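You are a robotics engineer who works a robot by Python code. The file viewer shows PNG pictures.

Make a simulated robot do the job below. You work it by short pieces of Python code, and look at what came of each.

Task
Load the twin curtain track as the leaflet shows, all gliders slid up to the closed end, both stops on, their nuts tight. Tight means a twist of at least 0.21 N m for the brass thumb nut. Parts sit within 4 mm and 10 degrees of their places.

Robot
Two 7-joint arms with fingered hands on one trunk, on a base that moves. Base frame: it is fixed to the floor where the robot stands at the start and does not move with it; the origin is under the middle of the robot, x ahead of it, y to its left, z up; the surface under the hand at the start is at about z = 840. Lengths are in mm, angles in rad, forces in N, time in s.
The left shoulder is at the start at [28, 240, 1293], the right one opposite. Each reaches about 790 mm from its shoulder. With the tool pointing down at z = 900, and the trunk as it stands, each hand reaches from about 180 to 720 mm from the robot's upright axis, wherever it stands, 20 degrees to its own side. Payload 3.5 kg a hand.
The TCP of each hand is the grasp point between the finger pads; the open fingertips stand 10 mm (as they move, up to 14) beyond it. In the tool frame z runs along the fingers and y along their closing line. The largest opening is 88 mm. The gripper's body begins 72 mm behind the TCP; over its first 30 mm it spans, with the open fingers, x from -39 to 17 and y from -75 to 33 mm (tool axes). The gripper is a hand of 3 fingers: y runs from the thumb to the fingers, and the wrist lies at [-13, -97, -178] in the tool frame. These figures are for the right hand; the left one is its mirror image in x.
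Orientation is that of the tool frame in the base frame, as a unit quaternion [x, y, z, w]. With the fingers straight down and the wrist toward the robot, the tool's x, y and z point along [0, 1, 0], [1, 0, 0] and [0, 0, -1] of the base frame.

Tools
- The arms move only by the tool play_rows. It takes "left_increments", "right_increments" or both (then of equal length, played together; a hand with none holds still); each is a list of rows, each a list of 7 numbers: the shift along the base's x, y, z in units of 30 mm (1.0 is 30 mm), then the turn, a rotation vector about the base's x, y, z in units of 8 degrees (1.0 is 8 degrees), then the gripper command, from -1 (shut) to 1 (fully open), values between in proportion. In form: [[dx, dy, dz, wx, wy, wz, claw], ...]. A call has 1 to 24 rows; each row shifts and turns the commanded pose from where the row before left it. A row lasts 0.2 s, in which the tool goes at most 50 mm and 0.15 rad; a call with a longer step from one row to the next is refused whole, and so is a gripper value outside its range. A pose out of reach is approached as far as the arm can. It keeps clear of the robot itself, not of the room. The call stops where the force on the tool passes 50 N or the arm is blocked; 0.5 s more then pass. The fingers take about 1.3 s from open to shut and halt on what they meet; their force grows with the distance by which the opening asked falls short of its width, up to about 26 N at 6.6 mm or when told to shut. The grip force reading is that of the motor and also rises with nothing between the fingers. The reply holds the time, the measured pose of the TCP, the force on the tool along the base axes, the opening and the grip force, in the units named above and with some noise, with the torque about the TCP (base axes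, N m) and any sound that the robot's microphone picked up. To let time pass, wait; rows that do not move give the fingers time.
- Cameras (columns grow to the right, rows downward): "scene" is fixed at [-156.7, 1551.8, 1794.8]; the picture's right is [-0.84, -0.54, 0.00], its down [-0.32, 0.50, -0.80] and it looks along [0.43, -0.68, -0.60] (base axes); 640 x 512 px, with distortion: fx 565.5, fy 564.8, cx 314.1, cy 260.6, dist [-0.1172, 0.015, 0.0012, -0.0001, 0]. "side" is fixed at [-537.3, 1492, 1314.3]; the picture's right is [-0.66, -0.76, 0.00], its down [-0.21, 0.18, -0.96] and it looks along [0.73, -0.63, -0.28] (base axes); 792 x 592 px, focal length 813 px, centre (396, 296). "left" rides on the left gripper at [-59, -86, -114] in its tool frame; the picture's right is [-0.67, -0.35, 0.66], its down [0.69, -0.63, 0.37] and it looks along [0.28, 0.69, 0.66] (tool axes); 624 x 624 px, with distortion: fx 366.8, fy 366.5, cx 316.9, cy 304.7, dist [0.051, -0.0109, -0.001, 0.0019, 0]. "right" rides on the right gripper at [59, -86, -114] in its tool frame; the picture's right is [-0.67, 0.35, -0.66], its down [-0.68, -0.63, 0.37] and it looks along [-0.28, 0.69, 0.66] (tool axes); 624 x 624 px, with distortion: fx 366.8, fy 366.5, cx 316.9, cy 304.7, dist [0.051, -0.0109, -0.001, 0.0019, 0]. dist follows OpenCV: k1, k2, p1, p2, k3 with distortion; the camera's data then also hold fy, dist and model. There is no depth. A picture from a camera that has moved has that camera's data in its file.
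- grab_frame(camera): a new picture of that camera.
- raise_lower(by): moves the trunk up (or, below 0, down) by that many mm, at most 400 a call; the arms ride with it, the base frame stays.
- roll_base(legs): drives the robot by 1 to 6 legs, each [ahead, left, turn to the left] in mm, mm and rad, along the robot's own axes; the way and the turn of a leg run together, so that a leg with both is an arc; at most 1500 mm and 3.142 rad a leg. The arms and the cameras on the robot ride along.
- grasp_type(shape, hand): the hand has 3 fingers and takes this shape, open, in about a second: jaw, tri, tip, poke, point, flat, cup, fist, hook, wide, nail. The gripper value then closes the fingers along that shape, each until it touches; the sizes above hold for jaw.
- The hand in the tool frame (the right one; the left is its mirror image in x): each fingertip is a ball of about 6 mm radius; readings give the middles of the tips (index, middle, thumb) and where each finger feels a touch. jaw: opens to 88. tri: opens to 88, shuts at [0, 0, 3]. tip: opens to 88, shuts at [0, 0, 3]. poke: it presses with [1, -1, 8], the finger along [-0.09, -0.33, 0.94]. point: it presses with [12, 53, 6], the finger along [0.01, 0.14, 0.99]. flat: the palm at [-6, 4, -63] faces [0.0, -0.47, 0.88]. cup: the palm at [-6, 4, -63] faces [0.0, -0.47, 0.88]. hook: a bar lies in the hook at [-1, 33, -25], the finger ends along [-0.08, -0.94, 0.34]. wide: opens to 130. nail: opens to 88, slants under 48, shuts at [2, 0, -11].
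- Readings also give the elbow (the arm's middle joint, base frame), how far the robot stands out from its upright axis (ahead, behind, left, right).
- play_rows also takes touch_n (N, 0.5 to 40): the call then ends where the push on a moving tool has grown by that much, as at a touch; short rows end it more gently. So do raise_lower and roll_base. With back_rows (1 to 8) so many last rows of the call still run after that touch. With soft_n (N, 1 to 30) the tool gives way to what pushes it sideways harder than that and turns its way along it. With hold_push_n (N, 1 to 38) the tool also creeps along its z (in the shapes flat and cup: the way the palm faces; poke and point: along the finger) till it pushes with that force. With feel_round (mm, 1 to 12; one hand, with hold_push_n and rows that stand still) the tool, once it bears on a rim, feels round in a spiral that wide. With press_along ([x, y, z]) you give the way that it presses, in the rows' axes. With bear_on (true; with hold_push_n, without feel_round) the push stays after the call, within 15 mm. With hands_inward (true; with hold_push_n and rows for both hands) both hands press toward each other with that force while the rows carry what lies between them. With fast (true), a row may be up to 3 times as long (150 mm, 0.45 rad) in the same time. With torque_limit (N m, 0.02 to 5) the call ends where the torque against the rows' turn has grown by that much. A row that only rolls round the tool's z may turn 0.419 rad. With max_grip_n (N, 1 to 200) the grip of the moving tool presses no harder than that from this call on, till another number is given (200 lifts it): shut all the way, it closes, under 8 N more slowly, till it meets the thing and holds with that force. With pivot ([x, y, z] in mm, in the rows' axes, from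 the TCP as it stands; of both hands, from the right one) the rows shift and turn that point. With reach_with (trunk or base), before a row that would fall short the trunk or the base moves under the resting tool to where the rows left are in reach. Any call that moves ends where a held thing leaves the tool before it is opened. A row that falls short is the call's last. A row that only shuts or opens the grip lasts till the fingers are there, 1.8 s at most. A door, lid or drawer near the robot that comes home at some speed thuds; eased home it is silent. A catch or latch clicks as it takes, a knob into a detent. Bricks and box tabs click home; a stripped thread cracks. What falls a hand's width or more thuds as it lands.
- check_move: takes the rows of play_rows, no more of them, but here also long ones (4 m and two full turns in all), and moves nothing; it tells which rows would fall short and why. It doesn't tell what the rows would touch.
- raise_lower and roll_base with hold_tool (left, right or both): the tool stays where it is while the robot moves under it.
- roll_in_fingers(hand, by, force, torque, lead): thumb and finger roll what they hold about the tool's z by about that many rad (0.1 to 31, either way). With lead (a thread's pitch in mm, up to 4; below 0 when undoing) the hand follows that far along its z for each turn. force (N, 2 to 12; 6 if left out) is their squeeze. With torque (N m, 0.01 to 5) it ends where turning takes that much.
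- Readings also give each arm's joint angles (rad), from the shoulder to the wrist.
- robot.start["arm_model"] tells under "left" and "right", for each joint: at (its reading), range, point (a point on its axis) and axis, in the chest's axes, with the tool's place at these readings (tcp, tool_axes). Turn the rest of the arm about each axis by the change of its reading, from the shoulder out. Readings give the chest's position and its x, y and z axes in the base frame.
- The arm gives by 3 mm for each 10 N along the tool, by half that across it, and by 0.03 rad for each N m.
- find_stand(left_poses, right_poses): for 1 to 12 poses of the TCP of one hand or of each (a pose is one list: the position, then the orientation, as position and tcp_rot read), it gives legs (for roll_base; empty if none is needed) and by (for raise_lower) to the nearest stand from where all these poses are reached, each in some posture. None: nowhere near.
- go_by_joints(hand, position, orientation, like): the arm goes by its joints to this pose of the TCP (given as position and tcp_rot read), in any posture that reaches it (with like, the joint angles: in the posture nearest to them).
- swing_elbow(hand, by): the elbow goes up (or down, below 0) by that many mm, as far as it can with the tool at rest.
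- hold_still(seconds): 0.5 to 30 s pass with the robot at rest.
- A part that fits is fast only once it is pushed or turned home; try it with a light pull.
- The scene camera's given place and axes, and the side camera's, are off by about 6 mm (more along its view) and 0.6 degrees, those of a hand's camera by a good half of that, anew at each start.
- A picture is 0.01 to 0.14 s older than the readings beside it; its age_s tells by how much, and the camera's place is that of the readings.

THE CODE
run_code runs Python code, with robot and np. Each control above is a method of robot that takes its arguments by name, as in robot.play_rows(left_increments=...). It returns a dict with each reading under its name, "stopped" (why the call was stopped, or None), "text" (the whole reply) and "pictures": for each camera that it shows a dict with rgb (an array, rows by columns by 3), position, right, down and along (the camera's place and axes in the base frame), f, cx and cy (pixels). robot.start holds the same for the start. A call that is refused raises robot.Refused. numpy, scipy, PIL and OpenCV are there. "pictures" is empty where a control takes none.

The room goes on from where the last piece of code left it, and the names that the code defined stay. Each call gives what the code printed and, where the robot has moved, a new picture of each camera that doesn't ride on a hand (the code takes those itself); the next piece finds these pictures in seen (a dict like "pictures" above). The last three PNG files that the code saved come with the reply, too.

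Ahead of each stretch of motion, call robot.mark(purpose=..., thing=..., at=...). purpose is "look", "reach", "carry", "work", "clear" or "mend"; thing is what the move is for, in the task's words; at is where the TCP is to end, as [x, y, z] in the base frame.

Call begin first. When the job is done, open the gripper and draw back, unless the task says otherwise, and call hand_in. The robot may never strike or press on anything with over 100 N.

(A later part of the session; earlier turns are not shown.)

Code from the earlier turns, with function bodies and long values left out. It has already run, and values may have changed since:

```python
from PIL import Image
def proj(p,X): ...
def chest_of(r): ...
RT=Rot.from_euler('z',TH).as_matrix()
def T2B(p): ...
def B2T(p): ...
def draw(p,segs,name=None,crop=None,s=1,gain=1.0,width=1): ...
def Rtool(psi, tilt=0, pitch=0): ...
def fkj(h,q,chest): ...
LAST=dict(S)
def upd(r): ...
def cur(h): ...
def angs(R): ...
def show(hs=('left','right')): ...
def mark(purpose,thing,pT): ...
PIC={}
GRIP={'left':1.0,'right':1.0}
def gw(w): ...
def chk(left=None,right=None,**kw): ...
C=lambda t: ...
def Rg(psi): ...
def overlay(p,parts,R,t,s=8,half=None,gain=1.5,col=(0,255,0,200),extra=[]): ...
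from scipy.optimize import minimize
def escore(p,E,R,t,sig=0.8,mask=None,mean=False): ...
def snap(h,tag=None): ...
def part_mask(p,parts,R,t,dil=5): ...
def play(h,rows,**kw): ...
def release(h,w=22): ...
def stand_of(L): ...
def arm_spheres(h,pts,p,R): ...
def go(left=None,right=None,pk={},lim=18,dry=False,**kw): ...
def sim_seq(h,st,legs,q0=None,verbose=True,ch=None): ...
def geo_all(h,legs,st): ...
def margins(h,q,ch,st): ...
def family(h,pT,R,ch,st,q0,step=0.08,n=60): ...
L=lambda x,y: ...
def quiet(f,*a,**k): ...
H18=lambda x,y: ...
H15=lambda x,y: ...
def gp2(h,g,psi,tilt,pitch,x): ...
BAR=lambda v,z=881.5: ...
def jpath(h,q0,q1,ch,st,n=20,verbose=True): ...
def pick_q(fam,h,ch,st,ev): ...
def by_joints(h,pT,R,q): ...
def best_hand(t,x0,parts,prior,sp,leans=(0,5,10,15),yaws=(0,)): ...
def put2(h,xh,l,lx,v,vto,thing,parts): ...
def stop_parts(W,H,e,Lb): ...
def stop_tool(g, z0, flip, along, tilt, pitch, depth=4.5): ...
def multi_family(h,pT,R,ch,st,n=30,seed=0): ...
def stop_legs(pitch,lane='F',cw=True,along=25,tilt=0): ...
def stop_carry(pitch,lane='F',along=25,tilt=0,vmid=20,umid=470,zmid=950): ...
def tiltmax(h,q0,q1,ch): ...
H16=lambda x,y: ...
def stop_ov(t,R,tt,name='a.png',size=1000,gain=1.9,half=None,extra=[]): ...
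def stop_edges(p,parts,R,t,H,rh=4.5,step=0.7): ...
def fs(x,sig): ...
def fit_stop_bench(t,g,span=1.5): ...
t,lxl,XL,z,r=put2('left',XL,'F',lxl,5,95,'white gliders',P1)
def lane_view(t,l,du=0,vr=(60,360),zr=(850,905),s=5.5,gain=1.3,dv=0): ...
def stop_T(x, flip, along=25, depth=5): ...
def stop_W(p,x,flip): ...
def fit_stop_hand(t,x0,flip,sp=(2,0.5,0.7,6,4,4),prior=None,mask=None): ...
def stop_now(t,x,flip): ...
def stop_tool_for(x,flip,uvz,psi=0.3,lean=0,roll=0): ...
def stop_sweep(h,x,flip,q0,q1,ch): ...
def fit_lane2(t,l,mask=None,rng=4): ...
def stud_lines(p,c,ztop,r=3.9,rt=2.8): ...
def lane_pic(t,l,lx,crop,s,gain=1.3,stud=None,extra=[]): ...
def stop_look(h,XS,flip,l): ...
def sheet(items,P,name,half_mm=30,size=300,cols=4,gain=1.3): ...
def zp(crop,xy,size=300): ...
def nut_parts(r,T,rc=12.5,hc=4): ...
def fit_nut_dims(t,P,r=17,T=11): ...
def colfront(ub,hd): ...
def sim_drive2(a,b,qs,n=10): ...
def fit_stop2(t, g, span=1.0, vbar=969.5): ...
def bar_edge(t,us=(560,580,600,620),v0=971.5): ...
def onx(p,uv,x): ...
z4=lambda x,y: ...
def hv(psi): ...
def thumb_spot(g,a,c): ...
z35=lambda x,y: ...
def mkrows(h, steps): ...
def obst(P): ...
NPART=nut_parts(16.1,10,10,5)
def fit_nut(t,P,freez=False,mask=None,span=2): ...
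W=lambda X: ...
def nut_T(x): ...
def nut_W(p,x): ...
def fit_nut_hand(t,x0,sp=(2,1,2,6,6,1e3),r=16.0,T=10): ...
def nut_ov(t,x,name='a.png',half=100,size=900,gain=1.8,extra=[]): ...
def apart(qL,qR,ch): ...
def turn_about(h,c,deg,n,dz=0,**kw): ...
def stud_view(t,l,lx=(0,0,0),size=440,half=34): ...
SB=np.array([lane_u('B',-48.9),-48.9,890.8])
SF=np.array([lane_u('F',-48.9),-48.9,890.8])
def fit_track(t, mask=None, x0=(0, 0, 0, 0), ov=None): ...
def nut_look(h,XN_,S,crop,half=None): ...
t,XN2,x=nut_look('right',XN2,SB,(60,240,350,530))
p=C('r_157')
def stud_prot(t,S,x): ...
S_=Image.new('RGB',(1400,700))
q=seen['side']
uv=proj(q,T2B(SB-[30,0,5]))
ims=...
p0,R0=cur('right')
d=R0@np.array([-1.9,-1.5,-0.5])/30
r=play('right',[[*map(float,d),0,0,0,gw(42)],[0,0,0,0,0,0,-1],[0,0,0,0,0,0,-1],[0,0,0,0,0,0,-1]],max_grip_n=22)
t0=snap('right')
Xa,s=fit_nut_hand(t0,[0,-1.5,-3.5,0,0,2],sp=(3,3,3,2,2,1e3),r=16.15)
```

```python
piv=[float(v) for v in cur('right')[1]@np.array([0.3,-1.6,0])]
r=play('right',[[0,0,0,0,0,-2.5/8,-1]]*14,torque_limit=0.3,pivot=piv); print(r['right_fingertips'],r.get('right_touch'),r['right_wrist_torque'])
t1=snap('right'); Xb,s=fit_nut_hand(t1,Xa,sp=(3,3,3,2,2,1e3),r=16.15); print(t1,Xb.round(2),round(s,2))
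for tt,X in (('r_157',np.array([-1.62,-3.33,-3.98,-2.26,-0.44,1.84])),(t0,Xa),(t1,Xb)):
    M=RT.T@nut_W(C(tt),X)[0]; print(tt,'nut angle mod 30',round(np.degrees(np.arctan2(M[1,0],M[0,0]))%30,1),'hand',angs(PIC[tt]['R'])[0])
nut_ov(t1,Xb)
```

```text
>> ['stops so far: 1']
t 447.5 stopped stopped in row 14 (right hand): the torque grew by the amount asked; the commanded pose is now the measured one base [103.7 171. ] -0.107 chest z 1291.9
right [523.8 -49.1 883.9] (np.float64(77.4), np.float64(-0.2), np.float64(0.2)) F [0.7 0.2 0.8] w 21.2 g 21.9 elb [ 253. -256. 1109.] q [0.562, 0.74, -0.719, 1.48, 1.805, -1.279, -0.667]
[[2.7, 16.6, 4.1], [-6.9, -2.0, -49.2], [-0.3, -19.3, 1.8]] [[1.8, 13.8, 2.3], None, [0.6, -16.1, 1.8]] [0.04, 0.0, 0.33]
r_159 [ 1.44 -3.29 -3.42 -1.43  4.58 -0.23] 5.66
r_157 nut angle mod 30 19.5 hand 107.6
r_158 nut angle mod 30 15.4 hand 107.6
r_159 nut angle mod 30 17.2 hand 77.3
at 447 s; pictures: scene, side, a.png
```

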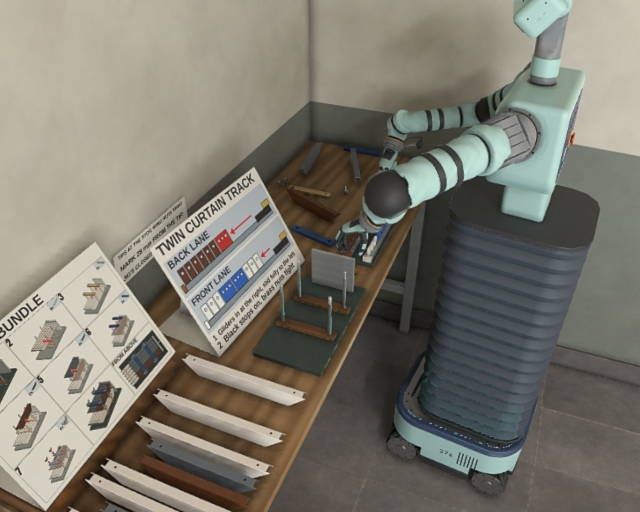

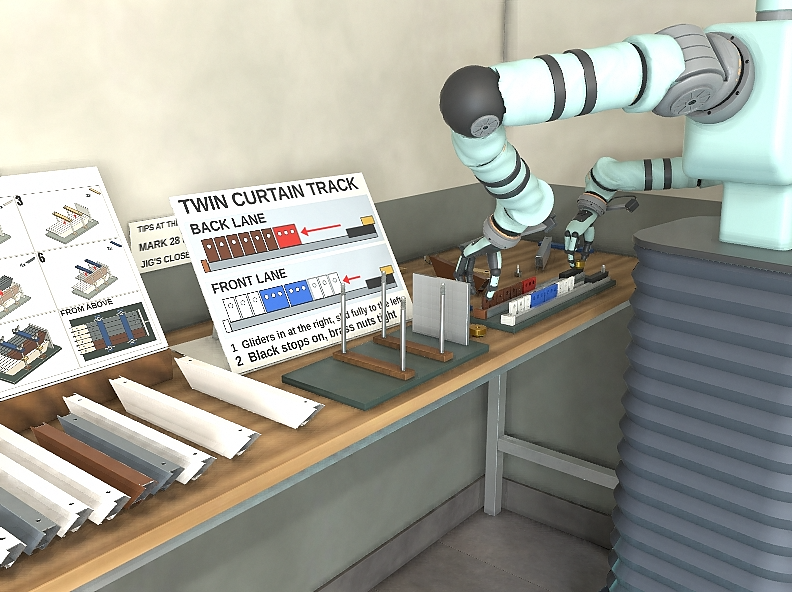

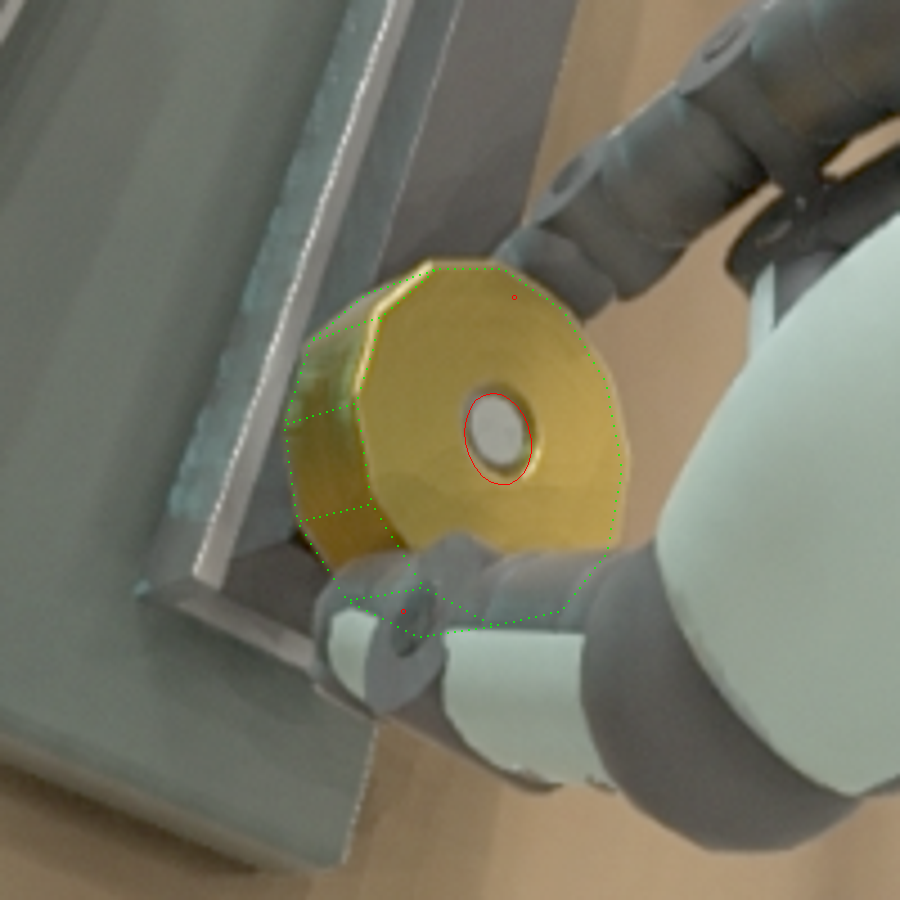

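```python
p0,R0=cur('right'); pT=B2T(p0); st=stand_of(LAST); ch=chest_of(LAST)
for WP,ps in [((470,-215,1000),-20),((500,-200,1010),-15),((440,-215,1020),-25)]:
    wr=[(pT+[0,0,45],R0),(np.array([510,-70,975.]),Rtool(25)),(np.array(WP,float),Rtool(ps))]
    E,W_,qR=quiet(sim_seq,'right',st,[('up',wr)],None,ch=ch); print('==',WP,ps,round(E,1),W_,qR.round(2),margins('right',qR,ch,st)[1][3].round())
    qL=np.array(LAST['left_joint angles'])
    for psL in (10,0,-15):
        E,W_,q=quiet(sim_seq,'left',st,[('a',[(np.array([487,380,950.]),Rtool(-4)),(SF+[0,40,70],Rtool(psL)),(SF+[0,0,20],Rtool(psL))])],qL,ch=ch); a=[int(apart(q,qR,ch))]
        E2,W2,q2=quiet(sim_seq,'left',st,[('b',[(SF-[0,0,3],Rtool(psL))])],q,ch=ch); a.append(int(apart(q2,qR,ch)))
        E3,W3,q3=quiet(sim_seq,'left',st,[('c',[(SF-[0,0,3],Rtool(psL-70))])],q2,ch=ch); a.append(int(apart(q3,qR,ch)))
        print('   left',psL,round(E,1),round(E2,1),round(E3,1),W_,W3,q2.round(2),q3.round(2),a)
```

```text
== (470, -215, 1000) -20 0.0 {'wall': -36} [ 0.17  1.16 -0.35  2.18  1.03 -1.55  1.5 ] [ 130. -344. 1168.]
   left 10 0.0 0.0 0.0 {'jig': 84, 'col': 90} {'bench': 77, 'col': 82} [ 1.19 -0.32 -1.55  0.92  1.09 -1.79  2.5 ] [ 1.36  0.03 -1.78  1.29  0.91 -0.75  1.32] [27, 36, 104]
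   left 0 0.0 0.3 0.1 {'jig': 84, 'col': 92} {'bench': 77, 'col': 85} [ 1.18 -0.24 -1.56  1.05  1.02 -1.7   2.36] [ 1.41  0.04 -1.83  1.26  1.03 -0.56  1.03] [41, 49, 108]
   left -15 0.0 0.2 0.1 {'jig': 83, 'col': 94} {'bench': 77, 'col': 94} [ 1.19 -0.14 -1.59  1.18  0.93 -1.52  2.12] [ 1.51  0.   -1.98  1.17  1.59 -0.28  0.3 ] [61, 67, 113]
== (500, -200, 1010) -15 0.0 {'wall': -30} [ 0.3   1.12 -0.41  2.11  1.08 -1.54  1.4 ] [ 160. -338. 1165.]
   left 10 0.0 0.0 0.0 {'jig': 84, 'col': 90} {'bench': 77, 'col': 82} [ 1.19 -0.32 -1.55  0.92  1.09 -1.79  2.5 ] [ 1.36  0.03 -1.78  1.29  0.91 -0.75  1.32] [37, 46, 101]
   left 0 0.0 0.3 0.1 {'jig': 84, 'col': 92} {'bench': 77, 'col': 85} [ 1.18 -0.24 -1.56  1.05  1.02 -1.7   2.36] [ 1.41  0.04 -1.83  1.26  1.03 -0.56  1.03] [48, 57, 103]
   left -15 0.0 0.2 0.1 {'jig': 83, 'col': 94} {'bench': 77, 'col': 94} [ 1.19 -0.14 -1.59  1.18  0.93 -1.52  2.12] [ 1.51  0.   -1.98  1.17  1.59 -0.28  0.3 ] [64, 72, 106]
== (440, -215, 1020) -25 0.0 {'wall': -45} [ 0.11  1.24 -0.3   2.31  1.09 -1.66  1.69] [ 114. -353. 1188.]
   left 10 0.0 0.0 0.0 {'jig': 84, 'col': 90} {'bench': 77, 'col': 82} [ 1.19 -0.32 -1.55  0.92  1.09 -1.79  2.5 ] [ 1.36  0.03 -1.78  1.29  0.91 -0.75  1.32] [22, 36, 117]
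   left 0 0.0 0.3 0.1 {'jig': 84, 'col': 92} {'bench': 77, 'col': 85} [ 1.18 -0.24 -1.56  1.05  1.02 -1.7   2.36] [ 1.41  0.04 -1.83  1.26  1.03 -0.56  1.03] [36, 48, 123]
   left -15 0.0 0.2 0.1 {'jig': 83, 'col': 94} {'bench': 77, 'col': 94} [ 1.19 -0.14 -1.59  1.18  0.93 -1.52  2.12] [ 1.51  0.   -1.98  1.17  1.59 -0.28  0.3 ] [57, 67, 129]
at 447 s; pictures: none, as the robot has not moved
```

```python
for up,dv in ((60,15),(70,25)):
    E,W_,q1=quiet(sim_seq,'right',st,[('up',[(pT+[0,0,28],R0),(pT+[0,dv,up],R0)])],None,ch=ch); print('lift',up,round(E,1),W_,q1.round(2),margins('right',q1,ch,st)[1][3].round())
    for WP,ps in [((470,-215,1000),-25),((500,-205,1005),-20)]:
        fam=family('right',np.array(WP,float),Rtool(ps),ch,st,np.array([0.031,0.646,0.007,2.227,0.951,-1.976,1.34]))
        for ev in (-200,-225,-245):
            q=pick_q(fam,'right',ch,st,ev); W_,ps_=jpath('right',q1,q,ch,st,verbose=False)
            print('  ',WP,ev,q.round(2),margins('right',q,ch,st)[1][3].round(),{k:int(v) for k,v in W_.items() if v<120},ps_.min(0).round(),ps_.max(0).round())
```

```text
lift 60 0.0 {'wall': 37} [ 0.64  0.8  -0.73  1.62  1.84 -1.34 -0.47] [ 265. -270. 1132.]
   (470, -215, 1000) -200 [ 0.09  0.44  0.1   2.18  0.9  -2.03  1.12] [ 135. -203. 1023.] {'wall': 37} [ 470. -215.  945.] [ 525.  -31. 1000.]
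   (470, -215, 1000) -225 [ 0.09  0.54  0.04  2.18  0.93 -1.99  1.21] [ 130. -229. 1037.] {'wall': 37} [ 470. -215.  945.] [ 525.  -32. 1000.]
   (470, -215, 1000) -245 [ 0.08  0.6   0.01  2.18  0.95 -1.97  1.25] [ 128. -242. 1045.] {'wall': 37} [ 470. -215.  945.] [ 525.  -32. 1000.]
   (500, -205, 1005) -200 [ 0.18  0.45  0.07  2.1   0.92 -2.    1.06] [ 163. -206. 1030.] {'wall': 37} [ 500. -205.  945.] [ 530.  -32. 1005.]
   (500, -205, 1005) -225 [ 0.18  0.5   0.04  2.1   0.94 -1.98  1.1 ] [ 160. -219. 1036.] {'wall': 37} [ 500. -205.  945.] [ 526.  -32. 1005.]
   (500, -205, 1005) -245 [ 0.18  0.61 -0.03  2.1   0.98 -1.93  1.18] [ 156. -245. 1052.] {'wall': 37} [ 500. -205.  945.] [ 525.  -32. 1005.]
lift 70 0.0 {'wall': 38} [ 0.66  0.8  -0.74  1.65  1.83 -1.34 -0.43] [ 270. -269. 1136.]
   (470, -215, 1000) -200 [ 0.09  0.44  0.1   2.18  0.9  -2.03  1.12] [ 135. -203. 1023.] {'wall': 38} [ 470. -215.  955.] [ 525.  -22. 1000.]
   (470, -215, 1000) -225 [ 0.09  0.54  0.04  2.18  0.93 -1.99  1.21] [ 130. -229. 1037.] {'wall': 38} [ 470. -215.  955.] [ 525.  -22. 1000.]
   (470, -215, 1000) -245 [ 0.08  0.6   0.01  2.18  0.95 -1.97  1.25] [ 128. -242. 1045.] {'wall': 38} [ 470. -215.  955.] [ 525.  -22. 1000.]
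   (500, -205, 1005) -200 [ 0.18  0.45  0.07  2.1   0.92 -2.    1.06] [ 163. -206. 1030.] {'wall': 38} [ 500. -205.  955.] [ 532.  -22. 1005.]
   (500, -205, 1005) -225 [ 0.18  0.5   0.04  2.1   0.94 -1.98  1.1 ] [ 160. -219. 1036.] {'wall': 38} [ 500. -205.  955.] [ 528.  -22. 1005.]
   (500, -205, 1005) -245 [ 0.18  0.61 -0.03  2.1   0.98 -1.93  1.18] [ 156. -245. 1052.] {'wall': 38} [ 500. -205.  955.] [ 525.  -22. 1005.]
at 447 s; pictures: none, as the robot has not moved
```

```python
WP=np.array([490,-212,1005.]); RW=Rtool(-22)
mark('clear','brass thumb nut (back lane)',WP)
release('right',46)
go(right=[(pT+[0,0,22],R0,None),(pT+[0,8,48],R0,None)],pk=dict(vmax=28,blend=6))
t=snap('right'); print(t)
q1=np.array(LAST['right_joint angles']); ch=chest_of(LAST); st=stand_of(LAST)
fam=family('right',WP,RW,ch,st,np.array([0.031,0.646,0.007,2.227,0.951,-1.976,1.34])); q=pick_q(fam,'right',ch,st,-212); W_,ps_=jpath('right',q1,q,ch,st)
assert W_['wall']>30 and ps_[:,2].min()>920
r=by_joints('right',WP,RW,q)
draw(C(t),[],'a.png',(60,200,420,560),3,1.4)
```

```text
released 46.2 449.0
 guard right err 0.3 {'wall': 38, 'bench': 86} elb [ 262. -270. 1128.] q [ 0.62  0.79 -0.72  1.59  1.84 -1.33 -0.52]
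>> ["right joints allow a turn about the tool's z of: [2.618, -3.665]", 'stops so far: 1']
t 450.0 stopped None base [103.7 171.1] -0.107 chest z 1291.9
right [524.9 -39.4 933.2] (np.float64(77.3), np.float64(-0.2), np.float64(0.3)) F [-1.1 -0.7 -0.4] w 46.3 g 0.1 elb [ 261. -271. 1130.] q [0.621, 0.805, -0.724, 1.611, 1.836, -1.326, -0.508]
r_160
{'wall': 36}
[[523.0, -40.0, 936.0], [521.0, -39.0, 942.0], [521.0, -42.0, 948.0], [522.0, -49.0, 955.0], [523.0, -60.0, 962.0], [524.0, -76.0, 970.0], [524.0, -95.0, 977.0], [521.0, -119.0, 984.0], [516.0, -147.0, 992.0], [505.0, -178.0, 998.0], [490.0, -212.0, 1005.0]]
>> ['stops so far: 1']
t 451.9 stopped None base [103.7 171. ] -0.107 chest z 1292.9
right [ 490.5 -212.3 1004.8] (np.float64(-22.0), np.float64(0.4), np.float64(0.1)) F [ 0.2 -0.8  0. ] w 46.3 g 0.2 elb [ 154. -208. 1029.] q [0.148, 0.454, 0.096, 2.129, 0.93, -2.014, 1.086]
at 452 s; pictures: scene, side, a.png
```

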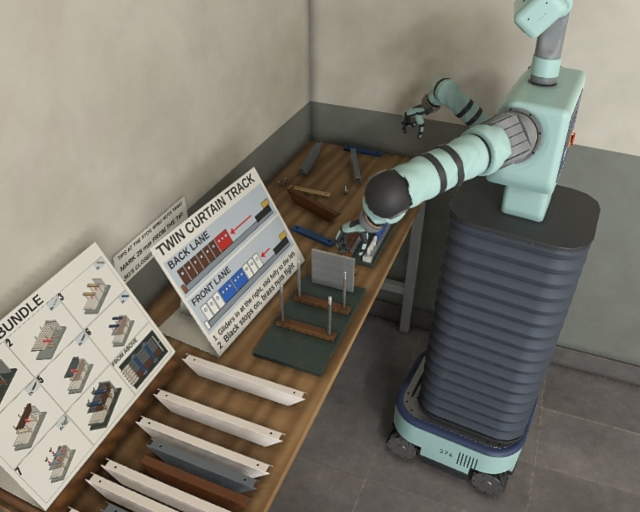

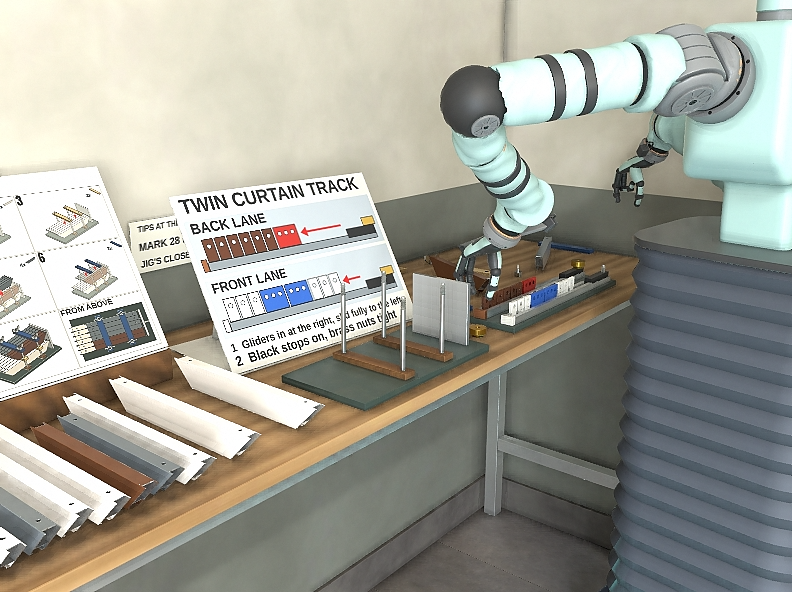

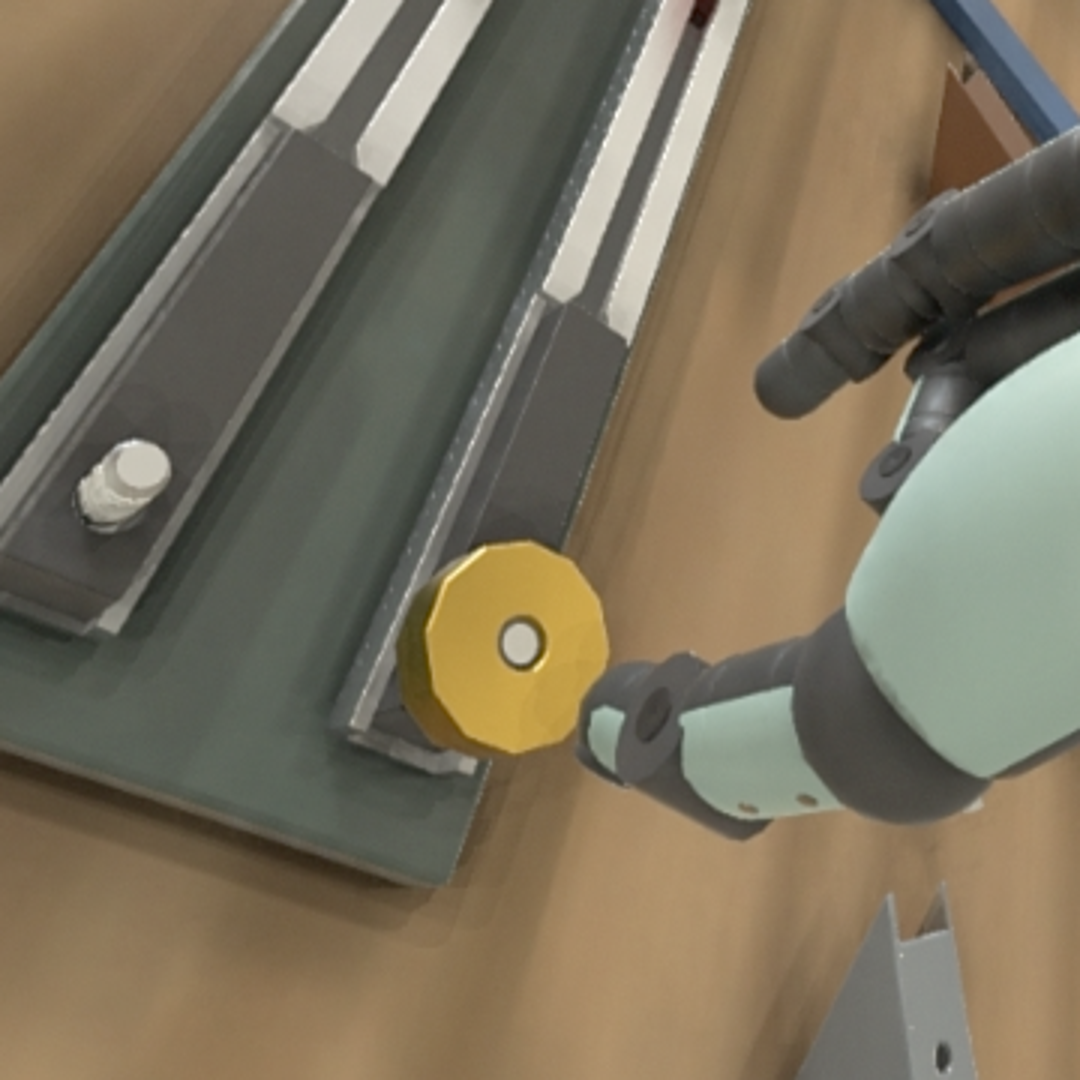

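```python
xb,s=fit_nut('r_160',[521,-49,890.5],True,span=3); print('back nut',xb.round(2),round(xb[2]%30,1),round(s,2))
mark('reach','brass thumb nut (by the closed end)',[487,401,854])
r=upd(robot.grasp_type(shape='tip',hand='left')); GRIP['left']=1.0; show('left'); print(LAST['left_fingertips'])
t=snap('left'); x,s=fit_nut(t,[487,401,856.5]); print(t,x.round(2),round(s,2),B2T(PIC[t]['tcp']).round(1)); xz,s=fit_nut(t,[487,401,856.5],True); print(xz.round(2),s)
overlay(C(t),NPART,Rg(x[2]),T2B([x[0],x[1],x[3]]),900,half=130,gain=1.5).save('a.png')
```

```text
back nut [521.24 -49.32  16.41 889.09] 16.4 6.34
t 452.8 stopped None base [103.7 171. ] -0.107 chest z 1292.9
left [486.  399.9 920.3] (np.float64(-4.3), np.float64(-0.2), np.float64(0.1)) F [-0.3 -0.8 -0.2] w 82.0 g 0.2 elb [ 335.  650. 1262.] q [0.944, 1.312, -1.674, 2.262, 0.51, -1.199, 2.114]
[[0.5, 48.1, 1.5], [7.5, -2.9, -37.5], [-0.1, -50.1, 0.6]]
l_161 [486.16 401.22  10.9  856.5 ] 5.78 [485.5 399.5 920.6]
[485.52 400.86   7.83 857.81] 5.803963510946425
at 453 s; pictures: scene, side, a.png
```

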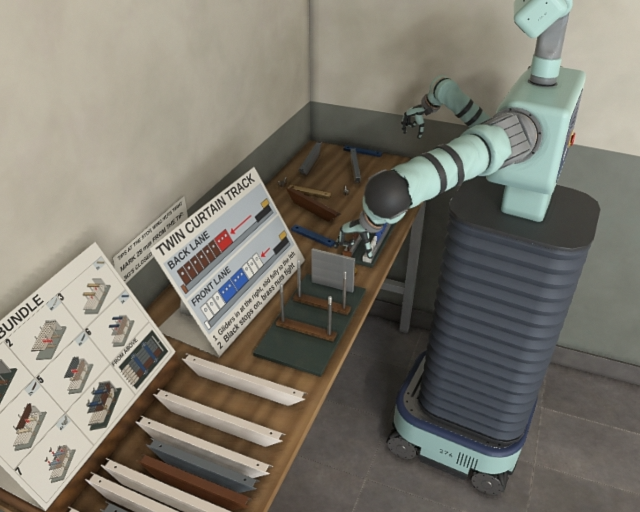

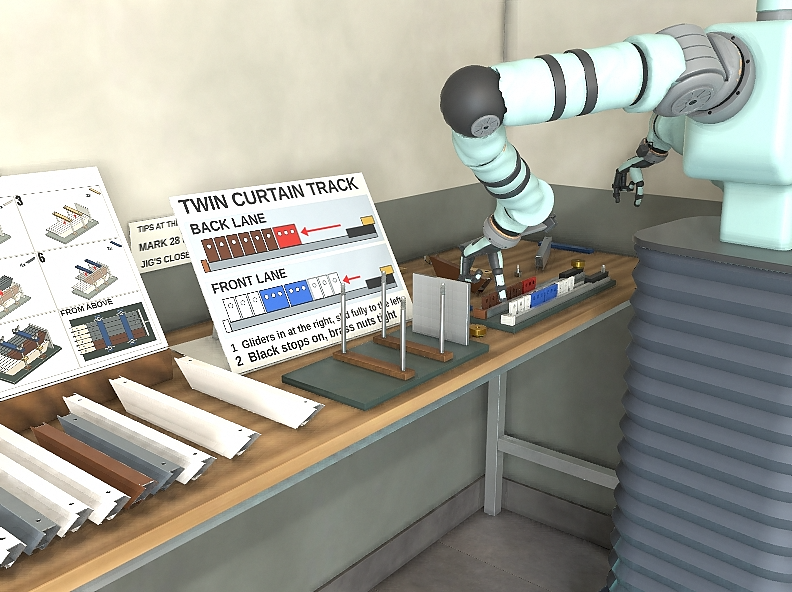

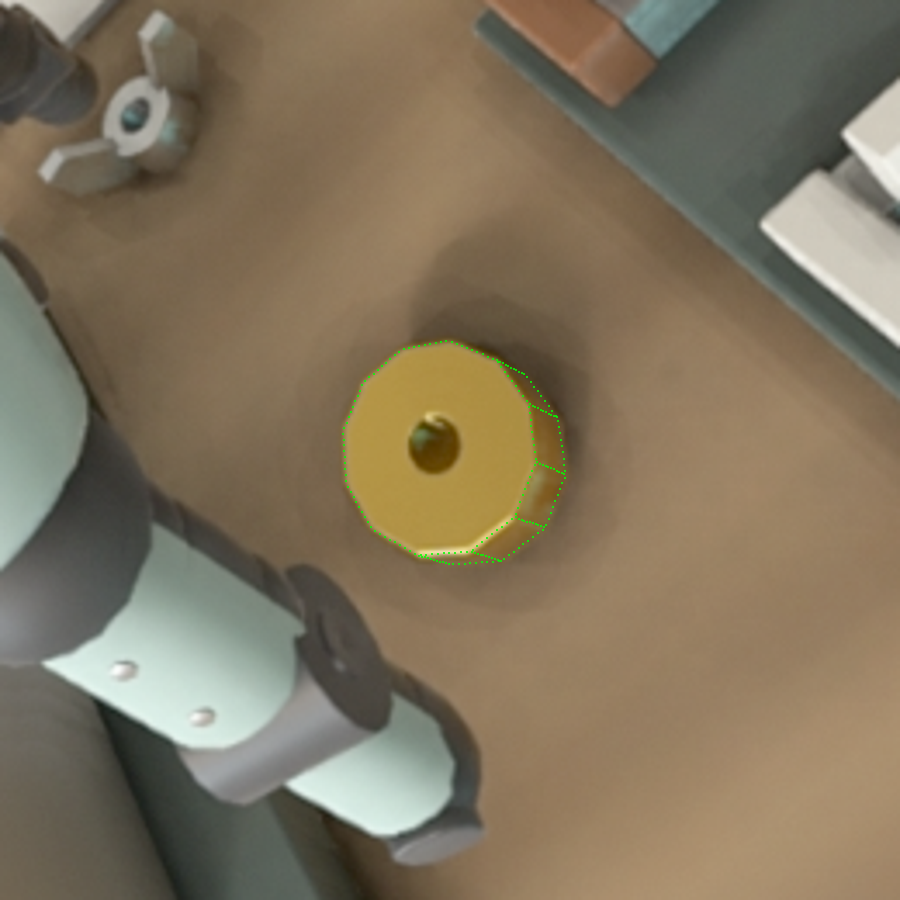

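```python
Rl1=Rtool(-5); NPL=np.array([486.0,401.1,854.6])+0.8*hv(-5)
go(left=[(NPL+[0,0,25],Rl1,gw(48)),(NPL,Rl1,gw(44))],pk=dict(vmax=16,blend=6))
t=snap('left'); XL,s=fit_nut_hand(t,[0,-1,-2,0,0,15],sp=(3,3,2,3,3,1e3),r=16.15); print(t,XL.round(2),round(s,2),LAST['left_fingertips']); nut_ov(t,XL)
```

```text
guard left err 0.1 {'jig': 14, 'bench': 44} elb [ 340.  635. 1218.] q [ 0.83  1.17 -1.7   2.05  0.34 -1.11  2.14]
Traceback (most recent call last):
  File "code240", line 2, in <module>
    go(left=[(NPL+[0,0,25],Rl1,gw(48)),(NPL,Rl1,gw(44))],pk=dict(vmax=16,blend=6))
    ~~^^^^^^^^^^^^^^^^^^^^^^^^^^^^^^^^^^^^^^^^^^^^^^^^^^^^^^^^^^^^^^^^^^^^^^^^^^^^
  File "code44", line 50, in go
    if bad or dmin<10: raise RuntimeError('guard refuses')
                       ^^^^^^^^^^^^^^^^^^^^^^^^^^^^^^^^^^^
RuntimeError: guard refuses
at 453 s; pictures: none, as the robot has not moved
```

```python
ims=[]
for t in ('l_119','l_161','r_137','r_157'):
    p=C(t); segs=[(T2B(np.array([[u,v,967] for u in np.linspace(445,570,12)])),c) for v,c in ((470,'red'),(480,'cyan'))]
    ims.append(draw(p,segs,None,None,1.1,1.2))
S_=Image.new('RGB',(1372,1372))
for i,im in enumerate(ims): S_.paste(im,((i%2)*686,(i//2)*686))
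S_.save('a.png')
p=C('r_157'); o=PIC['l_161']; P_,rad=arm_spheres('left',B2T(fkj('left',np.array(LAST['left_joint angles']),chest_of(LAST))[2]),o['tcp'],o['R']); print(np.c_[P_[-6:],rad[-6:]].round())
```

```text
[[ 387.  420. 1100.   42.]
 [ 396.  347. 1035.   24.]
 [ 432.  414. 1046.   42.]
 [ 466.  411. 1009.   38.]
 [ 508.  400.  976.   20.]
 [ 446.  403.  966.   20.]]
at 453 s; pictures: a.png
```

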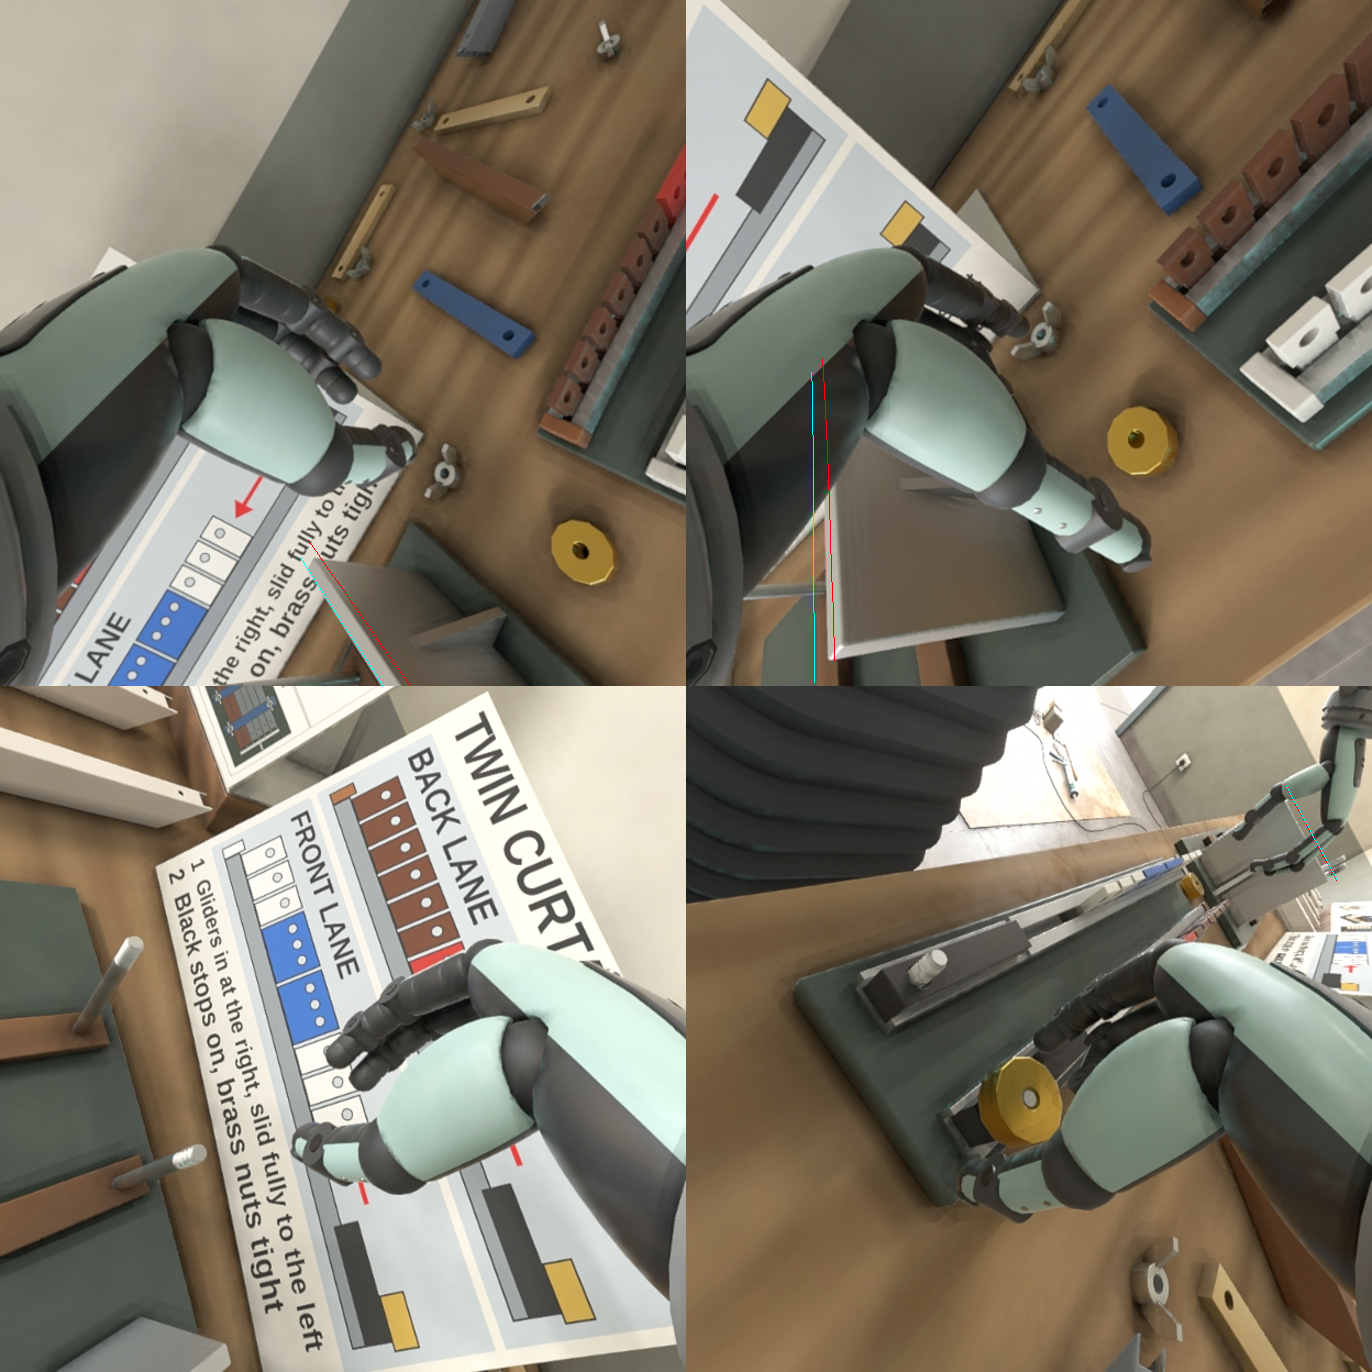

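```python
go(left=[(NPL+[0,0,25],Rl1,gw(48)),(NPL,Rl1,gw(44))],pk=dict(vmax=16,blend=6),lim=10)
t=snap('left'); XL,s=fit_nut_hand(t,[0,-1,-2,0,0,15],sp=(3,3,2,3,3,1e3),r=16.15); print(t,XL.round(2),round(s,2),LAST['left_fingertips']); nut_ov(t,XL)
```

```text
guard left err 0.1 {'jig': 14, 'bench': 44} elb [ 340.  635. 1218.] q [ 0.83  1.17 -1.7   2.05  0.34 -1.11  2.14]
>> ["left joints allow a turn about the tool's z of: [5.411, -1.92]", 'stops so far: 1']
t 454.5 stopped None base [103.7 171. ] -0.107 chest z 1292.1
left [488.1 399.9 853.5] (np.float64(-4.9), np.float64(-0.2), np.float64(0.0)) F [ 0.1  0.4 -0.1] w 45.3 g 0.1 elb [ 346.  638. 1216.] q [0.836, 1.182, -1.698, 2.07, 0.339, -1.124, 2.154]
l_162 [ 1.08 -1.69 -2.45  1.    1.09 17.57] 4.92 [[-0.9, 28.1, 2.5], [7.7, -3.6, -39.2], [0.3, -29.4, 3.5]]
at 454 s; pictures: scene, side, a.png
```

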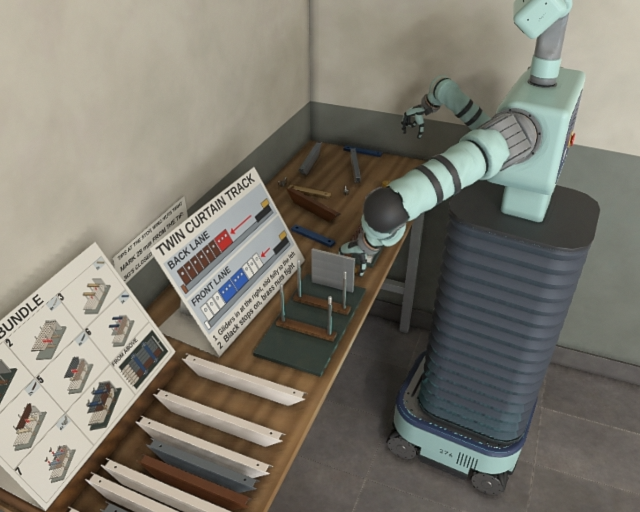

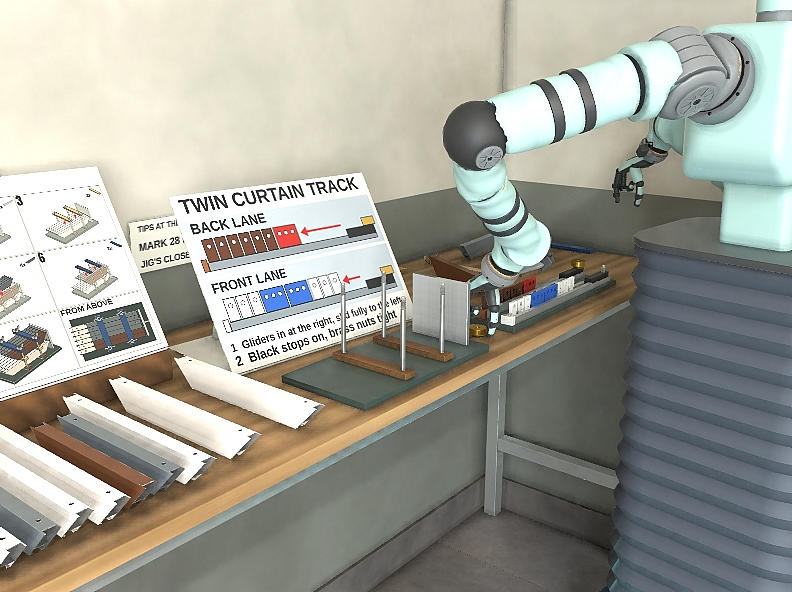

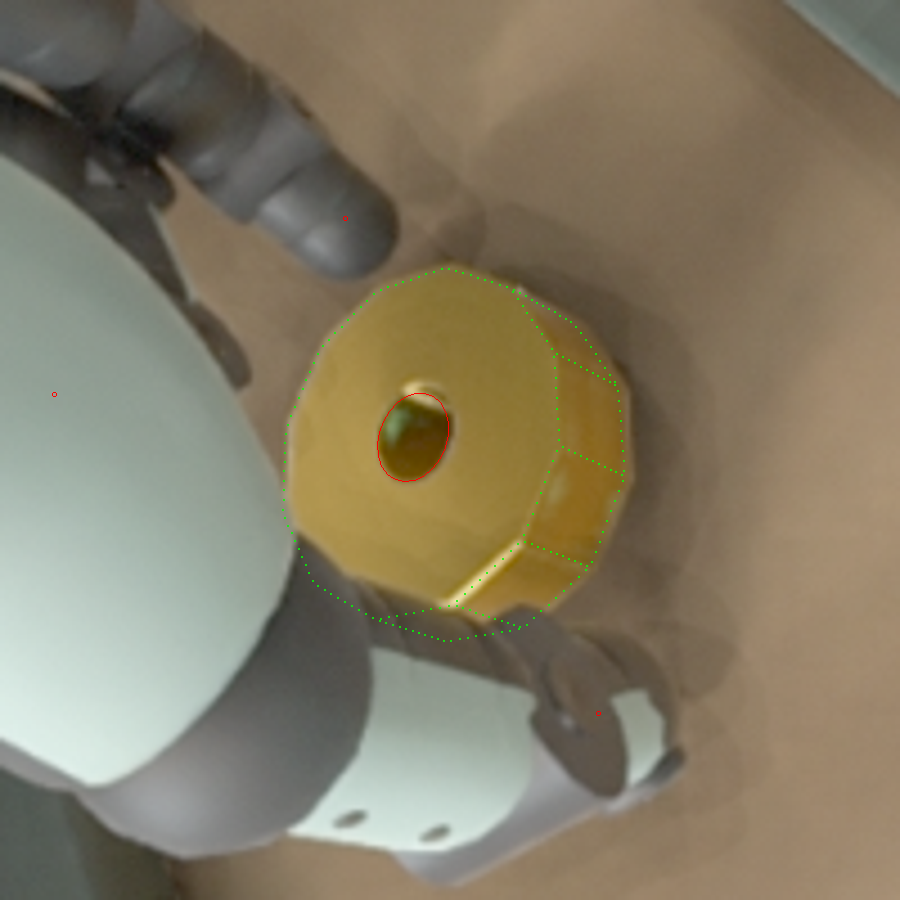

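```python
p0,R0=cur('left'); d=R0@np.array([0.8,-0.7,0])/30
r=play('left',[[*map(float,d),0,0,0,gw(38)],[0,0,0,0,0,0,-1],[0,0,0,0,0,0,-1]],max_grip_n=10); print(LAST['left_fingertips'],r.get('left_touch'))
t=snap('left'); XL,s=fit_nut_hand(t,[0,-1.2,-2.3,0,0,16],sp=(2,1,2,4,4,1e3),r=16.15,T=10.7); print(t,XL.round(2),round(s,2)); nut_ov(t,XL)
pT=B2T(cur('left')[0]); RF=Rtool(-5); PF=SF-RT.T@RF@np.array([XL[0],XL[1],0])+[0,0,29]
wl=[(pT+[0,-2,25],R0,None),(pT+[-4,-18,85],R0,None),(np.array([475,300,960.]),None,None),(PF+[0,60,40],RF,None),(PF,RF,None)]
go(left=wl,pk=dict(blend=14),dry=True); chk(left=wl,blend=14)
```

```text
>> ['stops so far: 1']
t 456.2 stopped None base [103.7 171. ] -0.107 chest z 1292.1
left [486.9 401.1 853. ] (np.float64(-4.9), np.float64(-0.2), np.float64(0.0)) F [ 0.5 -0.4 -0.5] w 24.3 g 10.1 elb [ 339.  635. 1220.] q [0.833, 1.185, -1.698, 2.073, 0.335, -1.124, 2.155]
[[0.1, 18.4, 3.3], [7.4, -2.8, -44.0], [-0.3, -18.7, 2.8]] [[-0.4, 15.4, 2.9], None, [-0.3, -15.0, 3.1]]
l_163 [-0.09 -1.8  -3.73  2.1   1.02 21.  ] 5.0
 guard left err 0.2 {'jig': 19, 'bench': 62} elb [ 388.  249. 1172.] q [ 1.23 -0.17 -1.52  1.19  1.05 -1.74  2.31]
 arms apart 54
 rows 16
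check 16 every row is in reach
left fingertips at the last pose, as now bent (base frame): [[482.0, 31.0, 916.0], [460.0, 36.0, 963.0], [445.0, 28.0, 916.0]]
at 456 s; pictures: scene, side, a.png
```

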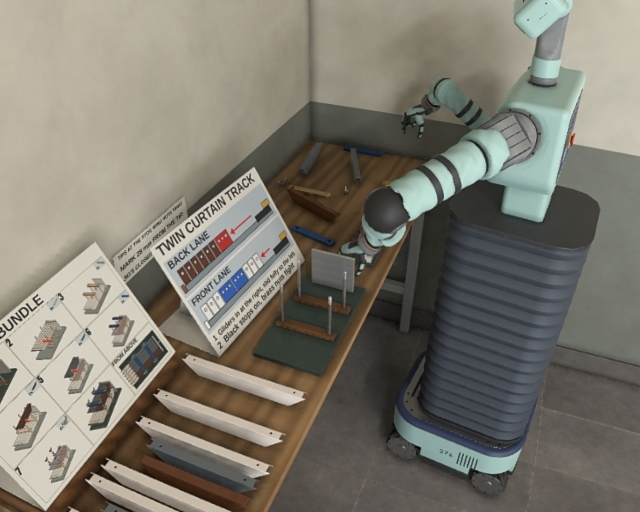

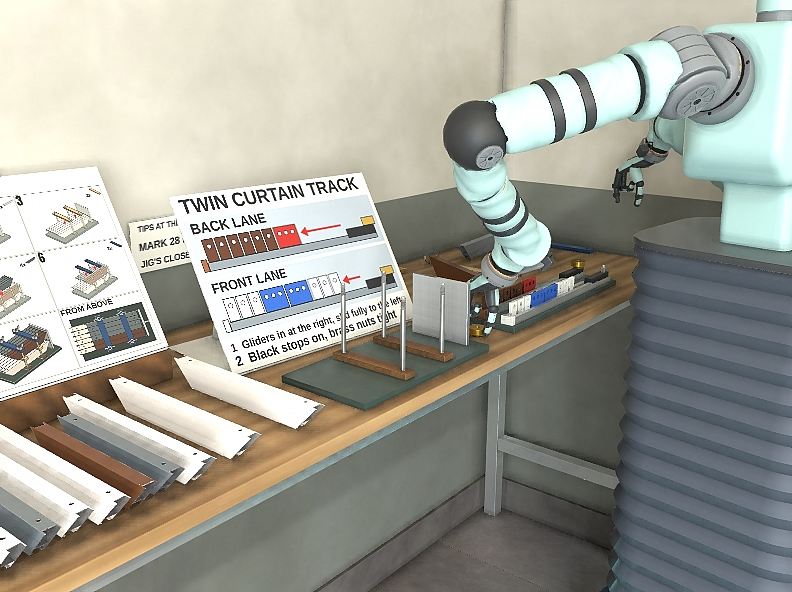

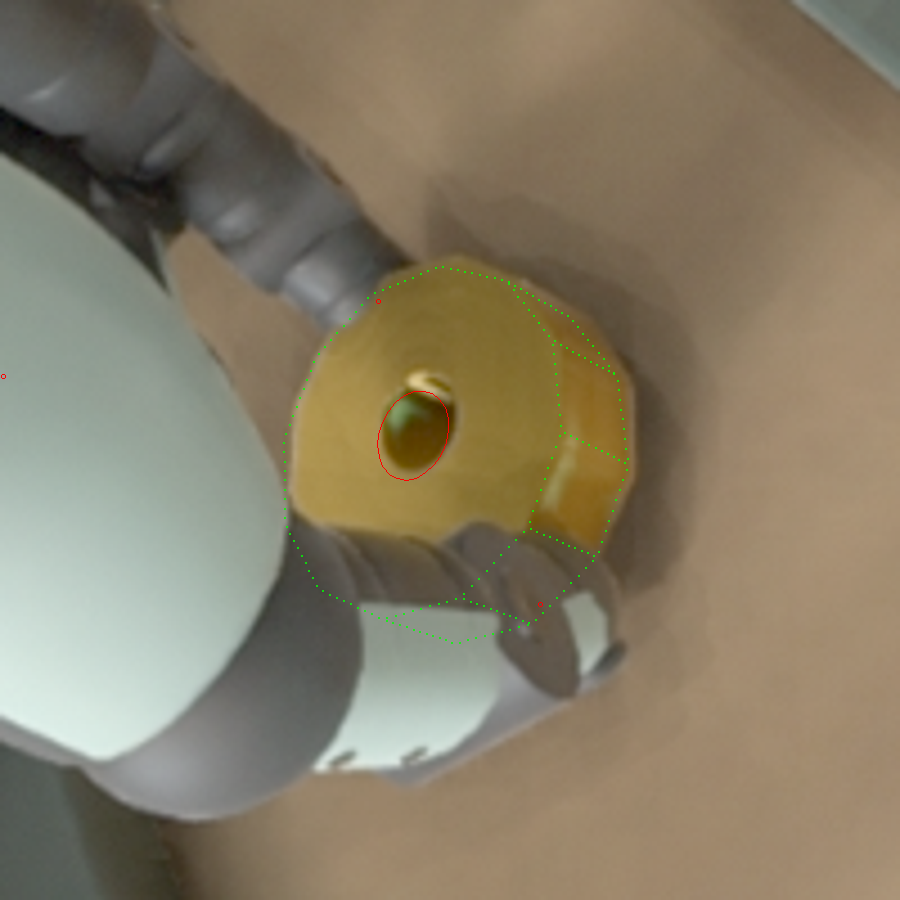

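```python
XL=np.array([-0.4,0,-2.6,0,0,17.]); PF=SF-RT.T@RF@np.array([XL[0],XL[1],0])+[0,0,29]
wl=[(pT+[0,-2,25],R0,None),(pT+[-4,-18,85],R0,None),(np.array([475,300,960.]),None,None),(PF+[0,60,40],RF,None),(PF,RF,None)]
mark('carry','brass thumb nut (front lane)',SF+[0,0,-1])
go(left=wl,pk=dict(blend=14))
t=snap('left'); p=C(t)
XL2,s=fit_nut_hand(t,XL,sp=(1,0.3,1.5,3,3,1e3),r=16.15,T=10.7); print(t,XL2.round(2),round(s,2),LAST['left_fingertips'],LAST['left_touch'])
nut_ov(t,XL2,'b.png',half=90,size=1080,gain=1.4)
nm=part_mask(p,nut_parts(17,11),*nut_W(p,XL2))&part_mask(p,nut_parts(17,11),Rg(0),T2B([520.5,-48.9,890.5]))
x,s=fit_track(t,nm,ov=('a.png',(270,220,600,550),3.6)); R_,c_=nut_W(p,XL2); Sx=SB+x[:3]+RT.T@Rg(x[3])@(SF-SB); print(x.round(2),round(s,2),'top-stud',(B2T(c_)-Sx).round(2))
```

```text
guard left err 0.2 {'jig': 19, 'bench': 62} elb [ 388.  249. 1171.] q [ 1.23 -0.17 -1.52  1.19  1.06 -1.75  2.31]
 arms apart 55
>> ["left joints allow a turn about the tool's z of: [1.222, -0.175]", 'stops so far: 1']
t 459.9 stopped None base [103.7 171. ] -0.107 chest z 1292.6
left [460.  -50.2 918.5] (np.float64(-5.2), np.float64(-0.1), np.float64(0.1)) F [-0.3  0.9 -0.7] w 25.3 g 10.4 elb [ 388.  249. 1171.] q [1.216, -0.169, -1.508, 1.206, 1.047, -1.763, 2.318]
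l_164 [ 0.19  0.28 -1.91  3.44  3.35 14.72] 5.47 [[0.1, 18.4, 3.3], [7.2, -2.0, -50.0], [0.7, -18.8, 1.9]] [[-0.6, 15.4, 3.2], None, [0.4, -15.4, 1.6]]
[ 0.87 -0.98 -1.26  0.02] 5.56 top-stud [-1.67 -1.12 31.51]
at 460 s; pictures: scene, side, b.png, a.png
```

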